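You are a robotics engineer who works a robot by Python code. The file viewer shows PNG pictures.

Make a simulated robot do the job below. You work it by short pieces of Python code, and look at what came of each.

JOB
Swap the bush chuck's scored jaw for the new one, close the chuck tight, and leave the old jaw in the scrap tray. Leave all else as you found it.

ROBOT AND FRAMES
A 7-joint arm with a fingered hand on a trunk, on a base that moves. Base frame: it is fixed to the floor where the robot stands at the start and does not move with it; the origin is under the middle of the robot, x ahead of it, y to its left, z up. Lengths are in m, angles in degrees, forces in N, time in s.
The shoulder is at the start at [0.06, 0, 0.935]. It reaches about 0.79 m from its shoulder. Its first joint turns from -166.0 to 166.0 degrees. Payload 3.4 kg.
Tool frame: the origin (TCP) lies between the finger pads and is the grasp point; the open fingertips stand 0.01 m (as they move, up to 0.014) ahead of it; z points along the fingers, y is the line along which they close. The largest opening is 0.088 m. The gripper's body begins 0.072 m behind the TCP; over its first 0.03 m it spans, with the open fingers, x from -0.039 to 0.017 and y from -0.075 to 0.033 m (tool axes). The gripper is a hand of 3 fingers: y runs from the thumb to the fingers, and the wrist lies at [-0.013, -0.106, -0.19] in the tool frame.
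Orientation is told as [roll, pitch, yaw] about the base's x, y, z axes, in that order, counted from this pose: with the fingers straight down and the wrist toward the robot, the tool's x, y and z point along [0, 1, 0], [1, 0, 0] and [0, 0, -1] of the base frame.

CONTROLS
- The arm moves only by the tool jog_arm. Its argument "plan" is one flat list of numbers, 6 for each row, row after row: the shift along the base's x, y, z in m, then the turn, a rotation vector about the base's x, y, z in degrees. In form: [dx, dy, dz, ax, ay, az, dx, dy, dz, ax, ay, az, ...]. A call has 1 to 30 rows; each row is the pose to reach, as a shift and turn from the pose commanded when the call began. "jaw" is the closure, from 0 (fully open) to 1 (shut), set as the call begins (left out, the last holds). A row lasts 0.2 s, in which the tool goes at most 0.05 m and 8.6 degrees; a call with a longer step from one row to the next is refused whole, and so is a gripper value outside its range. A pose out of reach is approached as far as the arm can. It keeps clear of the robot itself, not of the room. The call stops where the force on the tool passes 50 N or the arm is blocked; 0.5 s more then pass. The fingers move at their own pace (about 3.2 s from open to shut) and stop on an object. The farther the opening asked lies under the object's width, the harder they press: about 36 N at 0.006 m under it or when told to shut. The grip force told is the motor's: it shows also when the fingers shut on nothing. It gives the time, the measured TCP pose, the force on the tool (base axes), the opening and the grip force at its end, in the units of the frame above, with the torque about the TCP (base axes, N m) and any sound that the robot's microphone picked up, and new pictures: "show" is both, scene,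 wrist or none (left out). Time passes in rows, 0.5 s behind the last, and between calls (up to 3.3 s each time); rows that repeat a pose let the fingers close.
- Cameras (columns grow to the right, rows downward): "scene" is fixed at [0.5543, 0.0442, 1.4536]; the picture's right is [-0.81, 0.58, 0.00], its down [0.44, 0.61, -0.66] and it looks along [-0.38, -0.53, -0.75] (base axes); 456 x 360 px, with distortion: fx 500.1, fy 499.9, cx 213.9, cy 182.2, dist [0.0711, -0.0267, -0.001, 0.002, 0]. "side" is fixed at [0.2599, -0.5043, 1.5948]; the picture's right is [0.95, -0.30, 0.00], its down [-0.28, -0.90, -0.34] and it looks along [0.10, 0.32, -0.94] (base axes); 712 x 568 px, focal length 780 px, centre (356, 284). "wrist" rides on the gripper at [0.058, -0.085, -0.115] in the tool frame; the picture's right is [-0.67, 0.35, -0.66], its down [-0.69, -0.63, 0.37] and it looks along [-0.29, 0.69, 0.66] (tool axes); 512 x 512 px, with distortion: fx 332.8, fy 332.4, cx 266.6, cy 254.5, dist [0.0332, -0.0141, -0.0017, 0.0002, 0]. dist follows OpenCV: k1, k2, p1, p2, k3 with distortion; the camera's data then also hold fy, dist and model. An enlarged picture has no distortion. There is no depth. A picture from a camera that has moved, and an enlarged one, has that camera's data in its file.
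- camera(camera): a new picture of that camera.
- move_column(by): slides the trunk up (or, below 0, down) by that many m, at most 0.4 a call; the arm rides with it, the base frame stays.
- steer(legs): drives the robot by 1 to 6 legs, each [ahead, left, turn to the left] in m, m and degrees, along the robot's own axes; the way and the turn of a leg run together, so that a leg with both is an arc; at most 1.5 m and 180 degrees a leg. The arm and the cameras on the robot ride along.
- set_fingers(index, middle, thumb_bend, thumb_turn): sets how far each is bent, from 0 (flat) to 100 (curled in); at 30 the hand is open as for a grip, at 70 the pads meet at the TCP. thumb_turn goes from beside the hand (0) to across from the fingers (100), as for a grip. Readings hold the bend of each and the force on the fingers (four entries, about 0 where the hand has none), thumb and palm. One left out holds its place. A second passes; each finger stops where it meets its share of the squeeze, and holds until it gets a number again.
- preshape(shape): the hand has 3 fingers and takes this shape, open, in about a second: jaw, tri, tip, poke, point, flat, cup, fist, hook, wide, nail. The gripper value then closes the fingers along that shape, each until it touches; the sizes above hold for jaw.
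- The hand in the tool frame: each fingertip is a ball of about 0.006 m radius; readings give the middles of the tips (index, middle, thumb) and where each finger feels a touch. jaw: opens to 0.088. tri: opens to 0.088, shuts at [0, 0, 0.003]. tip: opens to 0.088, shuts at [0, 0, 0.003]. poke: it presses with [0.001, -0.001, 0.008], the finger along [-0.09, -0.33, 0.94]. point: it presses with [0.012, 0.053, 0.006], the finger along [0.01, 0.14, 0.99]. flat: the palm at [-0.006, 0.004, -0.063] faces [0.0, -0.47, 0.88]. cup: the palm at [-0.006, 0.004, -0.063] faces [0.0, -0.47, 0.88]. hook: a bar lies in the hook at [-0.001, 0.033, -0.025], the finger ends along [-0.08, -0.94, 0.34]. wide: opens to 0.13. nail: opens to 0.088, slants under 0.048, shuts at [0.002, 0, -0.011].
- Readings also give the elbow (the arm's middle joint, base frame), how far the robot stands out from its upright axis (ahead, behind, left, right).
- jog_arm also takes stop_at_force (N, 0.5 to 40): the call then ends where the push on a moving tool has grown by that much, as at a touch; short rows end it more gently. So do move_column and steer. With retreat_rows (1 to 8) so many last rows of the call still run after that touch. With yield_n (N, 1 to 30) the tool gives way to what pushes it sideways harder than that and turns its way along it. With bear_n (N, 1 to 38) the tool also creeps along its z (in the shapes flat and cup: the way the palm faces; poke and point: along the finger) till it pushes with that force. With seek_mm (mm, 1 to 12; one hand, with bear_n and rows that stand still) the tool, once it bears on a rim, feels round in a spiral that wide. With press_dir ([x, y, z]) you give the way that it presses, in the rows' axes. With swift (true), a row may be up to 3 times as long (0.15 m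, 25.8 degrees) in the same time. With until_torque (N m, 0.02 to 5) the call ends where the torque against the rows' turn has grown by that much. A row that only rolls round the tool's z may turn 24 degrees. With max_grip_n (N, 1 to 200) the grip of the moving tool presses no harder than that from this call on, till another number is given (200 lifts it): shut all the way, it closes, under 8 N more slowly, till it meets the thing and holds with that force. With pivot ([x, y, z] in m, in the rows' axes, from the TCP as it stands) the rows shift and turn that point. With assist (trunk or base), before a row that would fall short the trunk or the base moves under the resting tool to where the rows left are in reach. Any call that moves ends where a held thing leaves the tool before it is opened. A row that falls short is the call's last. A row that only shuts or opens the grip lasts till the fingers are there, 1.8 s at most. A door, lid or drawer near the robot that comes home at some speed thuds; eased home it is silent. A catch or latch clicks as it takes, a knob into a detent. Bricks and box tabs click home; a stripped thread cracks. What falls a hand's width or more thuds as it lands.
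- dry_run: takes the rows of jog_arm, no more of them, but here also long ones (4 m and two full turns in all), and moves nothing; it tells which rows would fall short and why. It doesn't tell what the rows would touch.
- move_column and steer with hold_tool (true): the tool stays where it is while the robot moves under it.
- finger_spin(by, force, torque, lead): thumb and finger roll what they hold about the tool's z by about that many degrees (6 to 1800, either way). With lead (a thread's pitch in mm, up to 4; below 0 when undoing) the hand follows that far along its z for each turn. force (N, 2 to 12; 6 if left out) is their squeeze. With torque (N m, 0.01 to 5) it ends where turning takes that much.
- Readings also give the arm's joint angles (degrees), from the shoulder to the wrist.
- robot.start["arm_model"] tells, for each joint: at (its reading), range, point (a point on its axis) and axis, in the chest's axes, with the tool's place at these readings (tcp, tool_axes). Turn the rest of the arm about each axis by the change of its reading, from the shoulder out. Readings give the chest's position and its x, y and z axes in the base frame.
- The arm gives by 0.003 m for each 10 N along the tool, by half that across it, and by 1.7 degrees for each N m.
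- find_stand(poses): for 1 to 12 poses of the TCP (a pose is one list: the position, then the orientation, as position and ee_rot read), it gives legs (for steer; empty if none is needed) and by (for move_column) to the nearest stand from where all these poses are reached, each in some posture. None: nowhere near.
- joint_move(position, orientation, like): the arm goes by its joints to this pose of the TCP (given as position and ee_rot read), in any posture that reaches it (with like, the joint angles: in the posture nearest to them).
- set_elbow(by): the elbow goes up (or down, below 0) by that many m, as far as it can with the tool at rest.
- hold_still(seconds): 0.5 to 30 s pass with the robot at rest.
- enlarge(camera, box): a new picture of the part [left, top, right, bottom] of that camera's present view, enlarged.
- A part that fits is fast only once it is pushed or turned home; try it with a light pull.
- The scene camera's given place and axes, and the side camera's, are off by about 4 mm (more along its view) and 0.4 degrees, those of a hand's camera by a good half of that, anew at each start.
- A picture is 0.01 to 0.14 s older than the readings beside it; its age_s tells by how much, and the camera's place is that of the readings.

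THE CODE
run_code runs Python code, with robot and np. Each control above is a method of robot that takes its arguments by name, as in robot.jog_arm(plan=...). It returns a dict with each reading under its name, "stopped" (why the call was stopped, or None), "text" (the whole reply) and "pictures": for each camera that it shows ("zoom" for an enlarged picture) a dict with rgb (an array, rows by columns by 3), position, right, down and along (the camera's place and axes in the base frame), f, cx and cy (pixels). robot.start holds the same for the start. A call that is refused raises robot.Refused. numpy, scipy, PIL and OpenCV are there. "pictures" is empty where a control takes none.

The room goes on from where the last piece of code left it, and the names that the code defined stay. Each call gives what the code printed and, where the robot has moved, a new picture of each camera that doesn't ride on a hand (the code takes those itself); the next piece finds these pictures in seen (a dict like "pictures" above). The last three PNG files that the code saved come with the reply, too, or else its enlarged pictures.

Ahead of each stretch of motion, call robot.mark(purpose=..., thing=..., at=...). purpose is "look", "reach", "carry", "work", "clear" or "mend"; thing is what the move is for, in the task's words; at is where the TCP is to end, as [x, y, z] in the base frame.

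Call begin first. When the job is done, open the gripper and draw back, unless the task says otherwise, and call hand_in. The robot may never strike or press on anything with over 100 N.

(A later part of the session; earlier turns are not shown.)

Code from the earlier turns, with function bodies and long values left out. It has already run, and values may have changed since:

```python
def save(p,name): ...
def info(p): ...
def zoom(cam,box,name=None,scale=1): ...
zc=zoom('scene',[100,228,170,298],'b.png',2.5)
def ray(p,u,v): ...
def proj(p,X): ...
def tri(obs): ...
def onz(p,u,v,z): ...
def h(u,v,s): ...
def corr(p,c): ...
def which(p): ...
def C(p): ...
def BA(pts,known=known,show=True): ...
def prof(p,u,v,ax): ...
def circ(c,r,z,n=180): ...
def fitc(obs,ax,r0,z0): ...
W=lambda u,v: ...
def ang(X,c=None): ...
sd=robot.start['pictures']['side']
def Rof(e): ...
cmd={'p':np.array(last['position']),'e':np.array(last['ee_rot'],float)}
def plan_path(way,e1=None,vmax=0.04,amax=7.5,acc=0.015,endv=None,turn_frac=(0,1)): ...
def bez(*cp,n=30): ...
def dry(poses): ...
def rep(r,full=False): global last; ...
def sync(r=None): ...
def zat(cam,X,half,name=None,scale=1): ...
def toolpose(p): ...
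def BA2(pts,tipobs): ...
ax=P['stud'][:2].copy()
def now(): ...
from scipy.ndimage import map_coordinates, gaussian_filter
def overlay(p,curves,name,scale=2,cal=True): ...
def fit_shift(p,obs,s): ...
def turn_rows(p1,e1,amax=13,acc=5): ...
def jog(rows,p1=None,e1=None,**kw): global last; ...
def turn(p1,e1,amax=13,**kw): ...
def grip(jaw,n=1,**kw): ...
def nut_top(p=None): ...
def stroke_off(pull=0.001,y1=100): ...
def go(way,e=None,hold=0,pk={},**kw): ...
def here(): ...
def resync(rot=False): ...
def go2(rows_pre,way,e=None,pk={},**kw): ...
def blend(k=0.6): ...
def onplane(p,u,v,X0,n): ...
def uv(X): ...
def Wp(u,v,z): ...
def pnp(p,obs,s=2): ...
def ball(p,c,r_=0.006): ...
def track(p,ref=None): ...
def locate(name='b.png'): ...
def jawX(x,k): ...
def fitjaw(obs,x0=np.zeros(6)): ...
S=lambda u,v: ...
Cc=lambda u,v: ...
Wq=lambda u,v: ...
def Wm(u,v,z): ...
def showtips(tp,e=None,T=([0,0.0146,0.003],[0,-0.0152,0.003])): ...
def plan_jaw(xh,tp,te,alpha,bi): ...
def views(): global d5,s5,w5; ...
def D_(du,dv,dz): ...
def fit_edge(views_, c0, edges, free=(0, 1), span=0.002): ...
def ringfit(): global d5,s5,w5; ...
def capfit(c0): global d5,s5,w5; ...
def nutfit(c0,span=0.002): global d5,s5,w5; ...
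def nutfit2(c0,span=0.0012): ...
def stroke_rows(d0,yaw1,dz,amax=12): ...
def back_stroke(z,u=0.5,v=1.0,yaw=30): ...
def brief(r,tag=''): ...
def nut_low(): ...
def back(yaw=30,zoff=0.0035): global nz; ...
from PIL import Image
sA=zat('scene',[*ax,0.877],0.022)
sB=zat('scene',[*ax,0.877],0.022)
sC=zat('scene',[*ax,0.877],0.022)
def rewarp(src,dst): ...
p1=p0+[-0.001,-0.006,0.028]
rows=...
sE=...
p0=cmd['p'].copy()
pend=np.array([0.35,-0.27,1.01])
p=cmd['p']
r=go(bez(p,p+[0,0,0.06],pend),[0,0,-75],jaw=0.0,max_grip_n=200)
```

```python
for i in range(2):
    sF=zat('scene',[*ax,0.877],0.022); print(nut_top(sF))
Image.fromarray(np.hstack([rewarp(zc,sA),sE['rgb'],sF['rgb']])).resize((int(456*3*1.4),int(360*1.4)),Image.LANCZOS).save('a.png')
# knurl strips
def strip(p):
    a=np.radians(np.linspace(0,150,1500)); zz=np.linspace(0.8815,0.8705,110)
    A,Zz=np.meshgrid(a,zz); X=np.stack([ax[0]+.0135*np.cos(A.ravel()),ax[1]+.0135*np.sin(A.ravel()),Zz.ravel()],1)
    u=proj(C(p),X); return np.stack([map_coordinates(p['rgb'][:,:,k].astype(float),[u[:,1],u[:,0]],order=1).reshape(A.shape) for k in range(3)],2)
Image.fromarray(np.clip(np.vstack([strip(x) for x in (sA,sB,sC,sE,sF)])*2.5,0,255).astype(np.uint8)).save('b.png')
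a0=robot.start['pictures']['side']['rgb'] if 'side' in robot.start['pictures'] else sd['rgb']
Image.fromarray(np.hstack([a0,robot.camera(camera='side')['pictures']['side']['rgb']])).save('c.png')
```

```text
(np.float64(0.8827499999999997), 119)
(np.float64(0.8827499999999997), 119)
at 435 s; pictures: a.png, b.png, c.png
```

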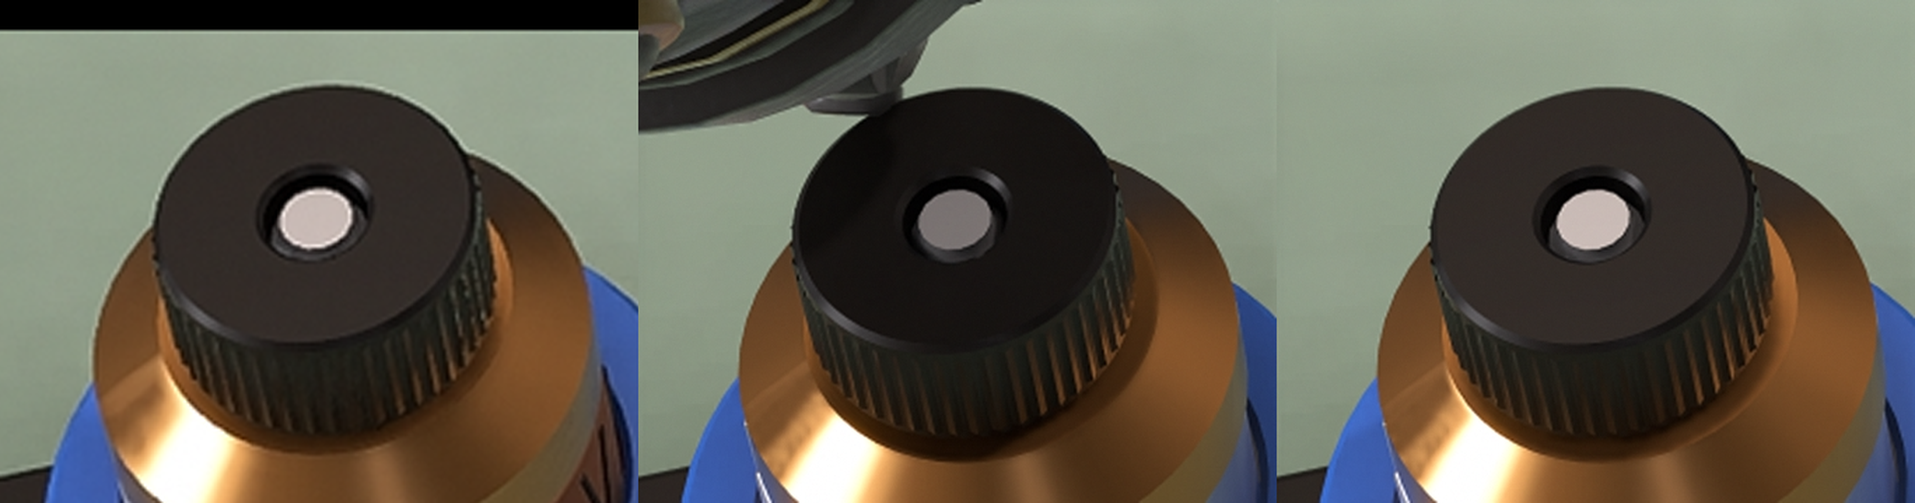

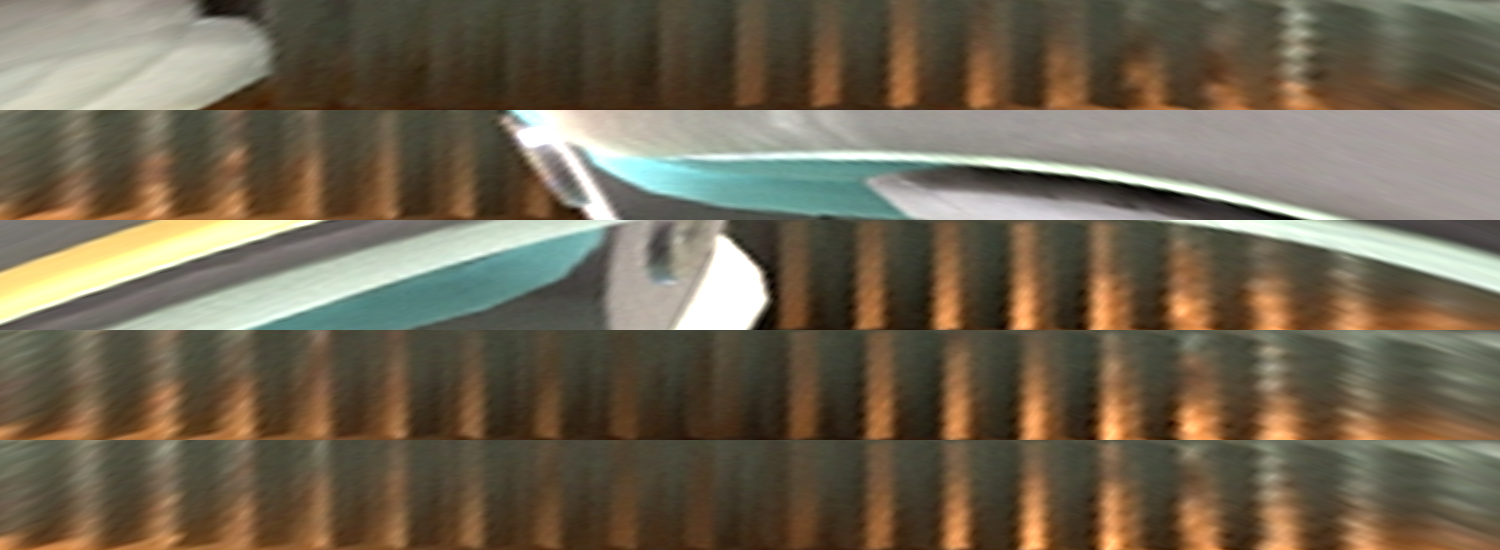

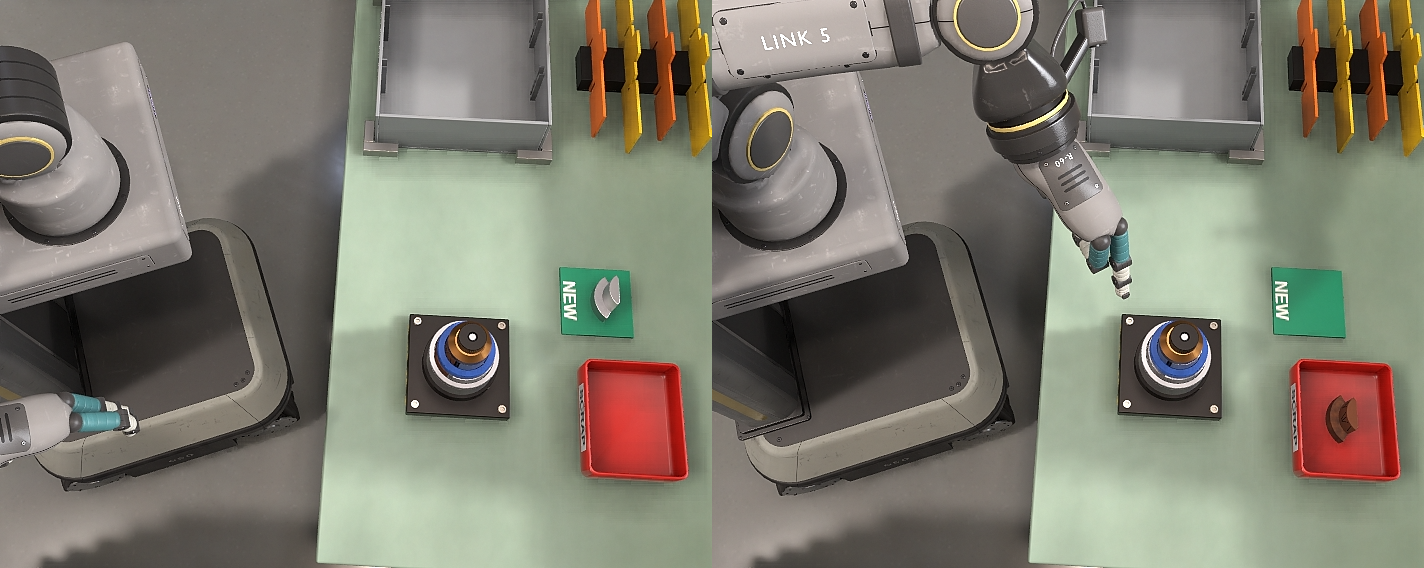

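Request:
hand_in()

```text
Handed in.
```

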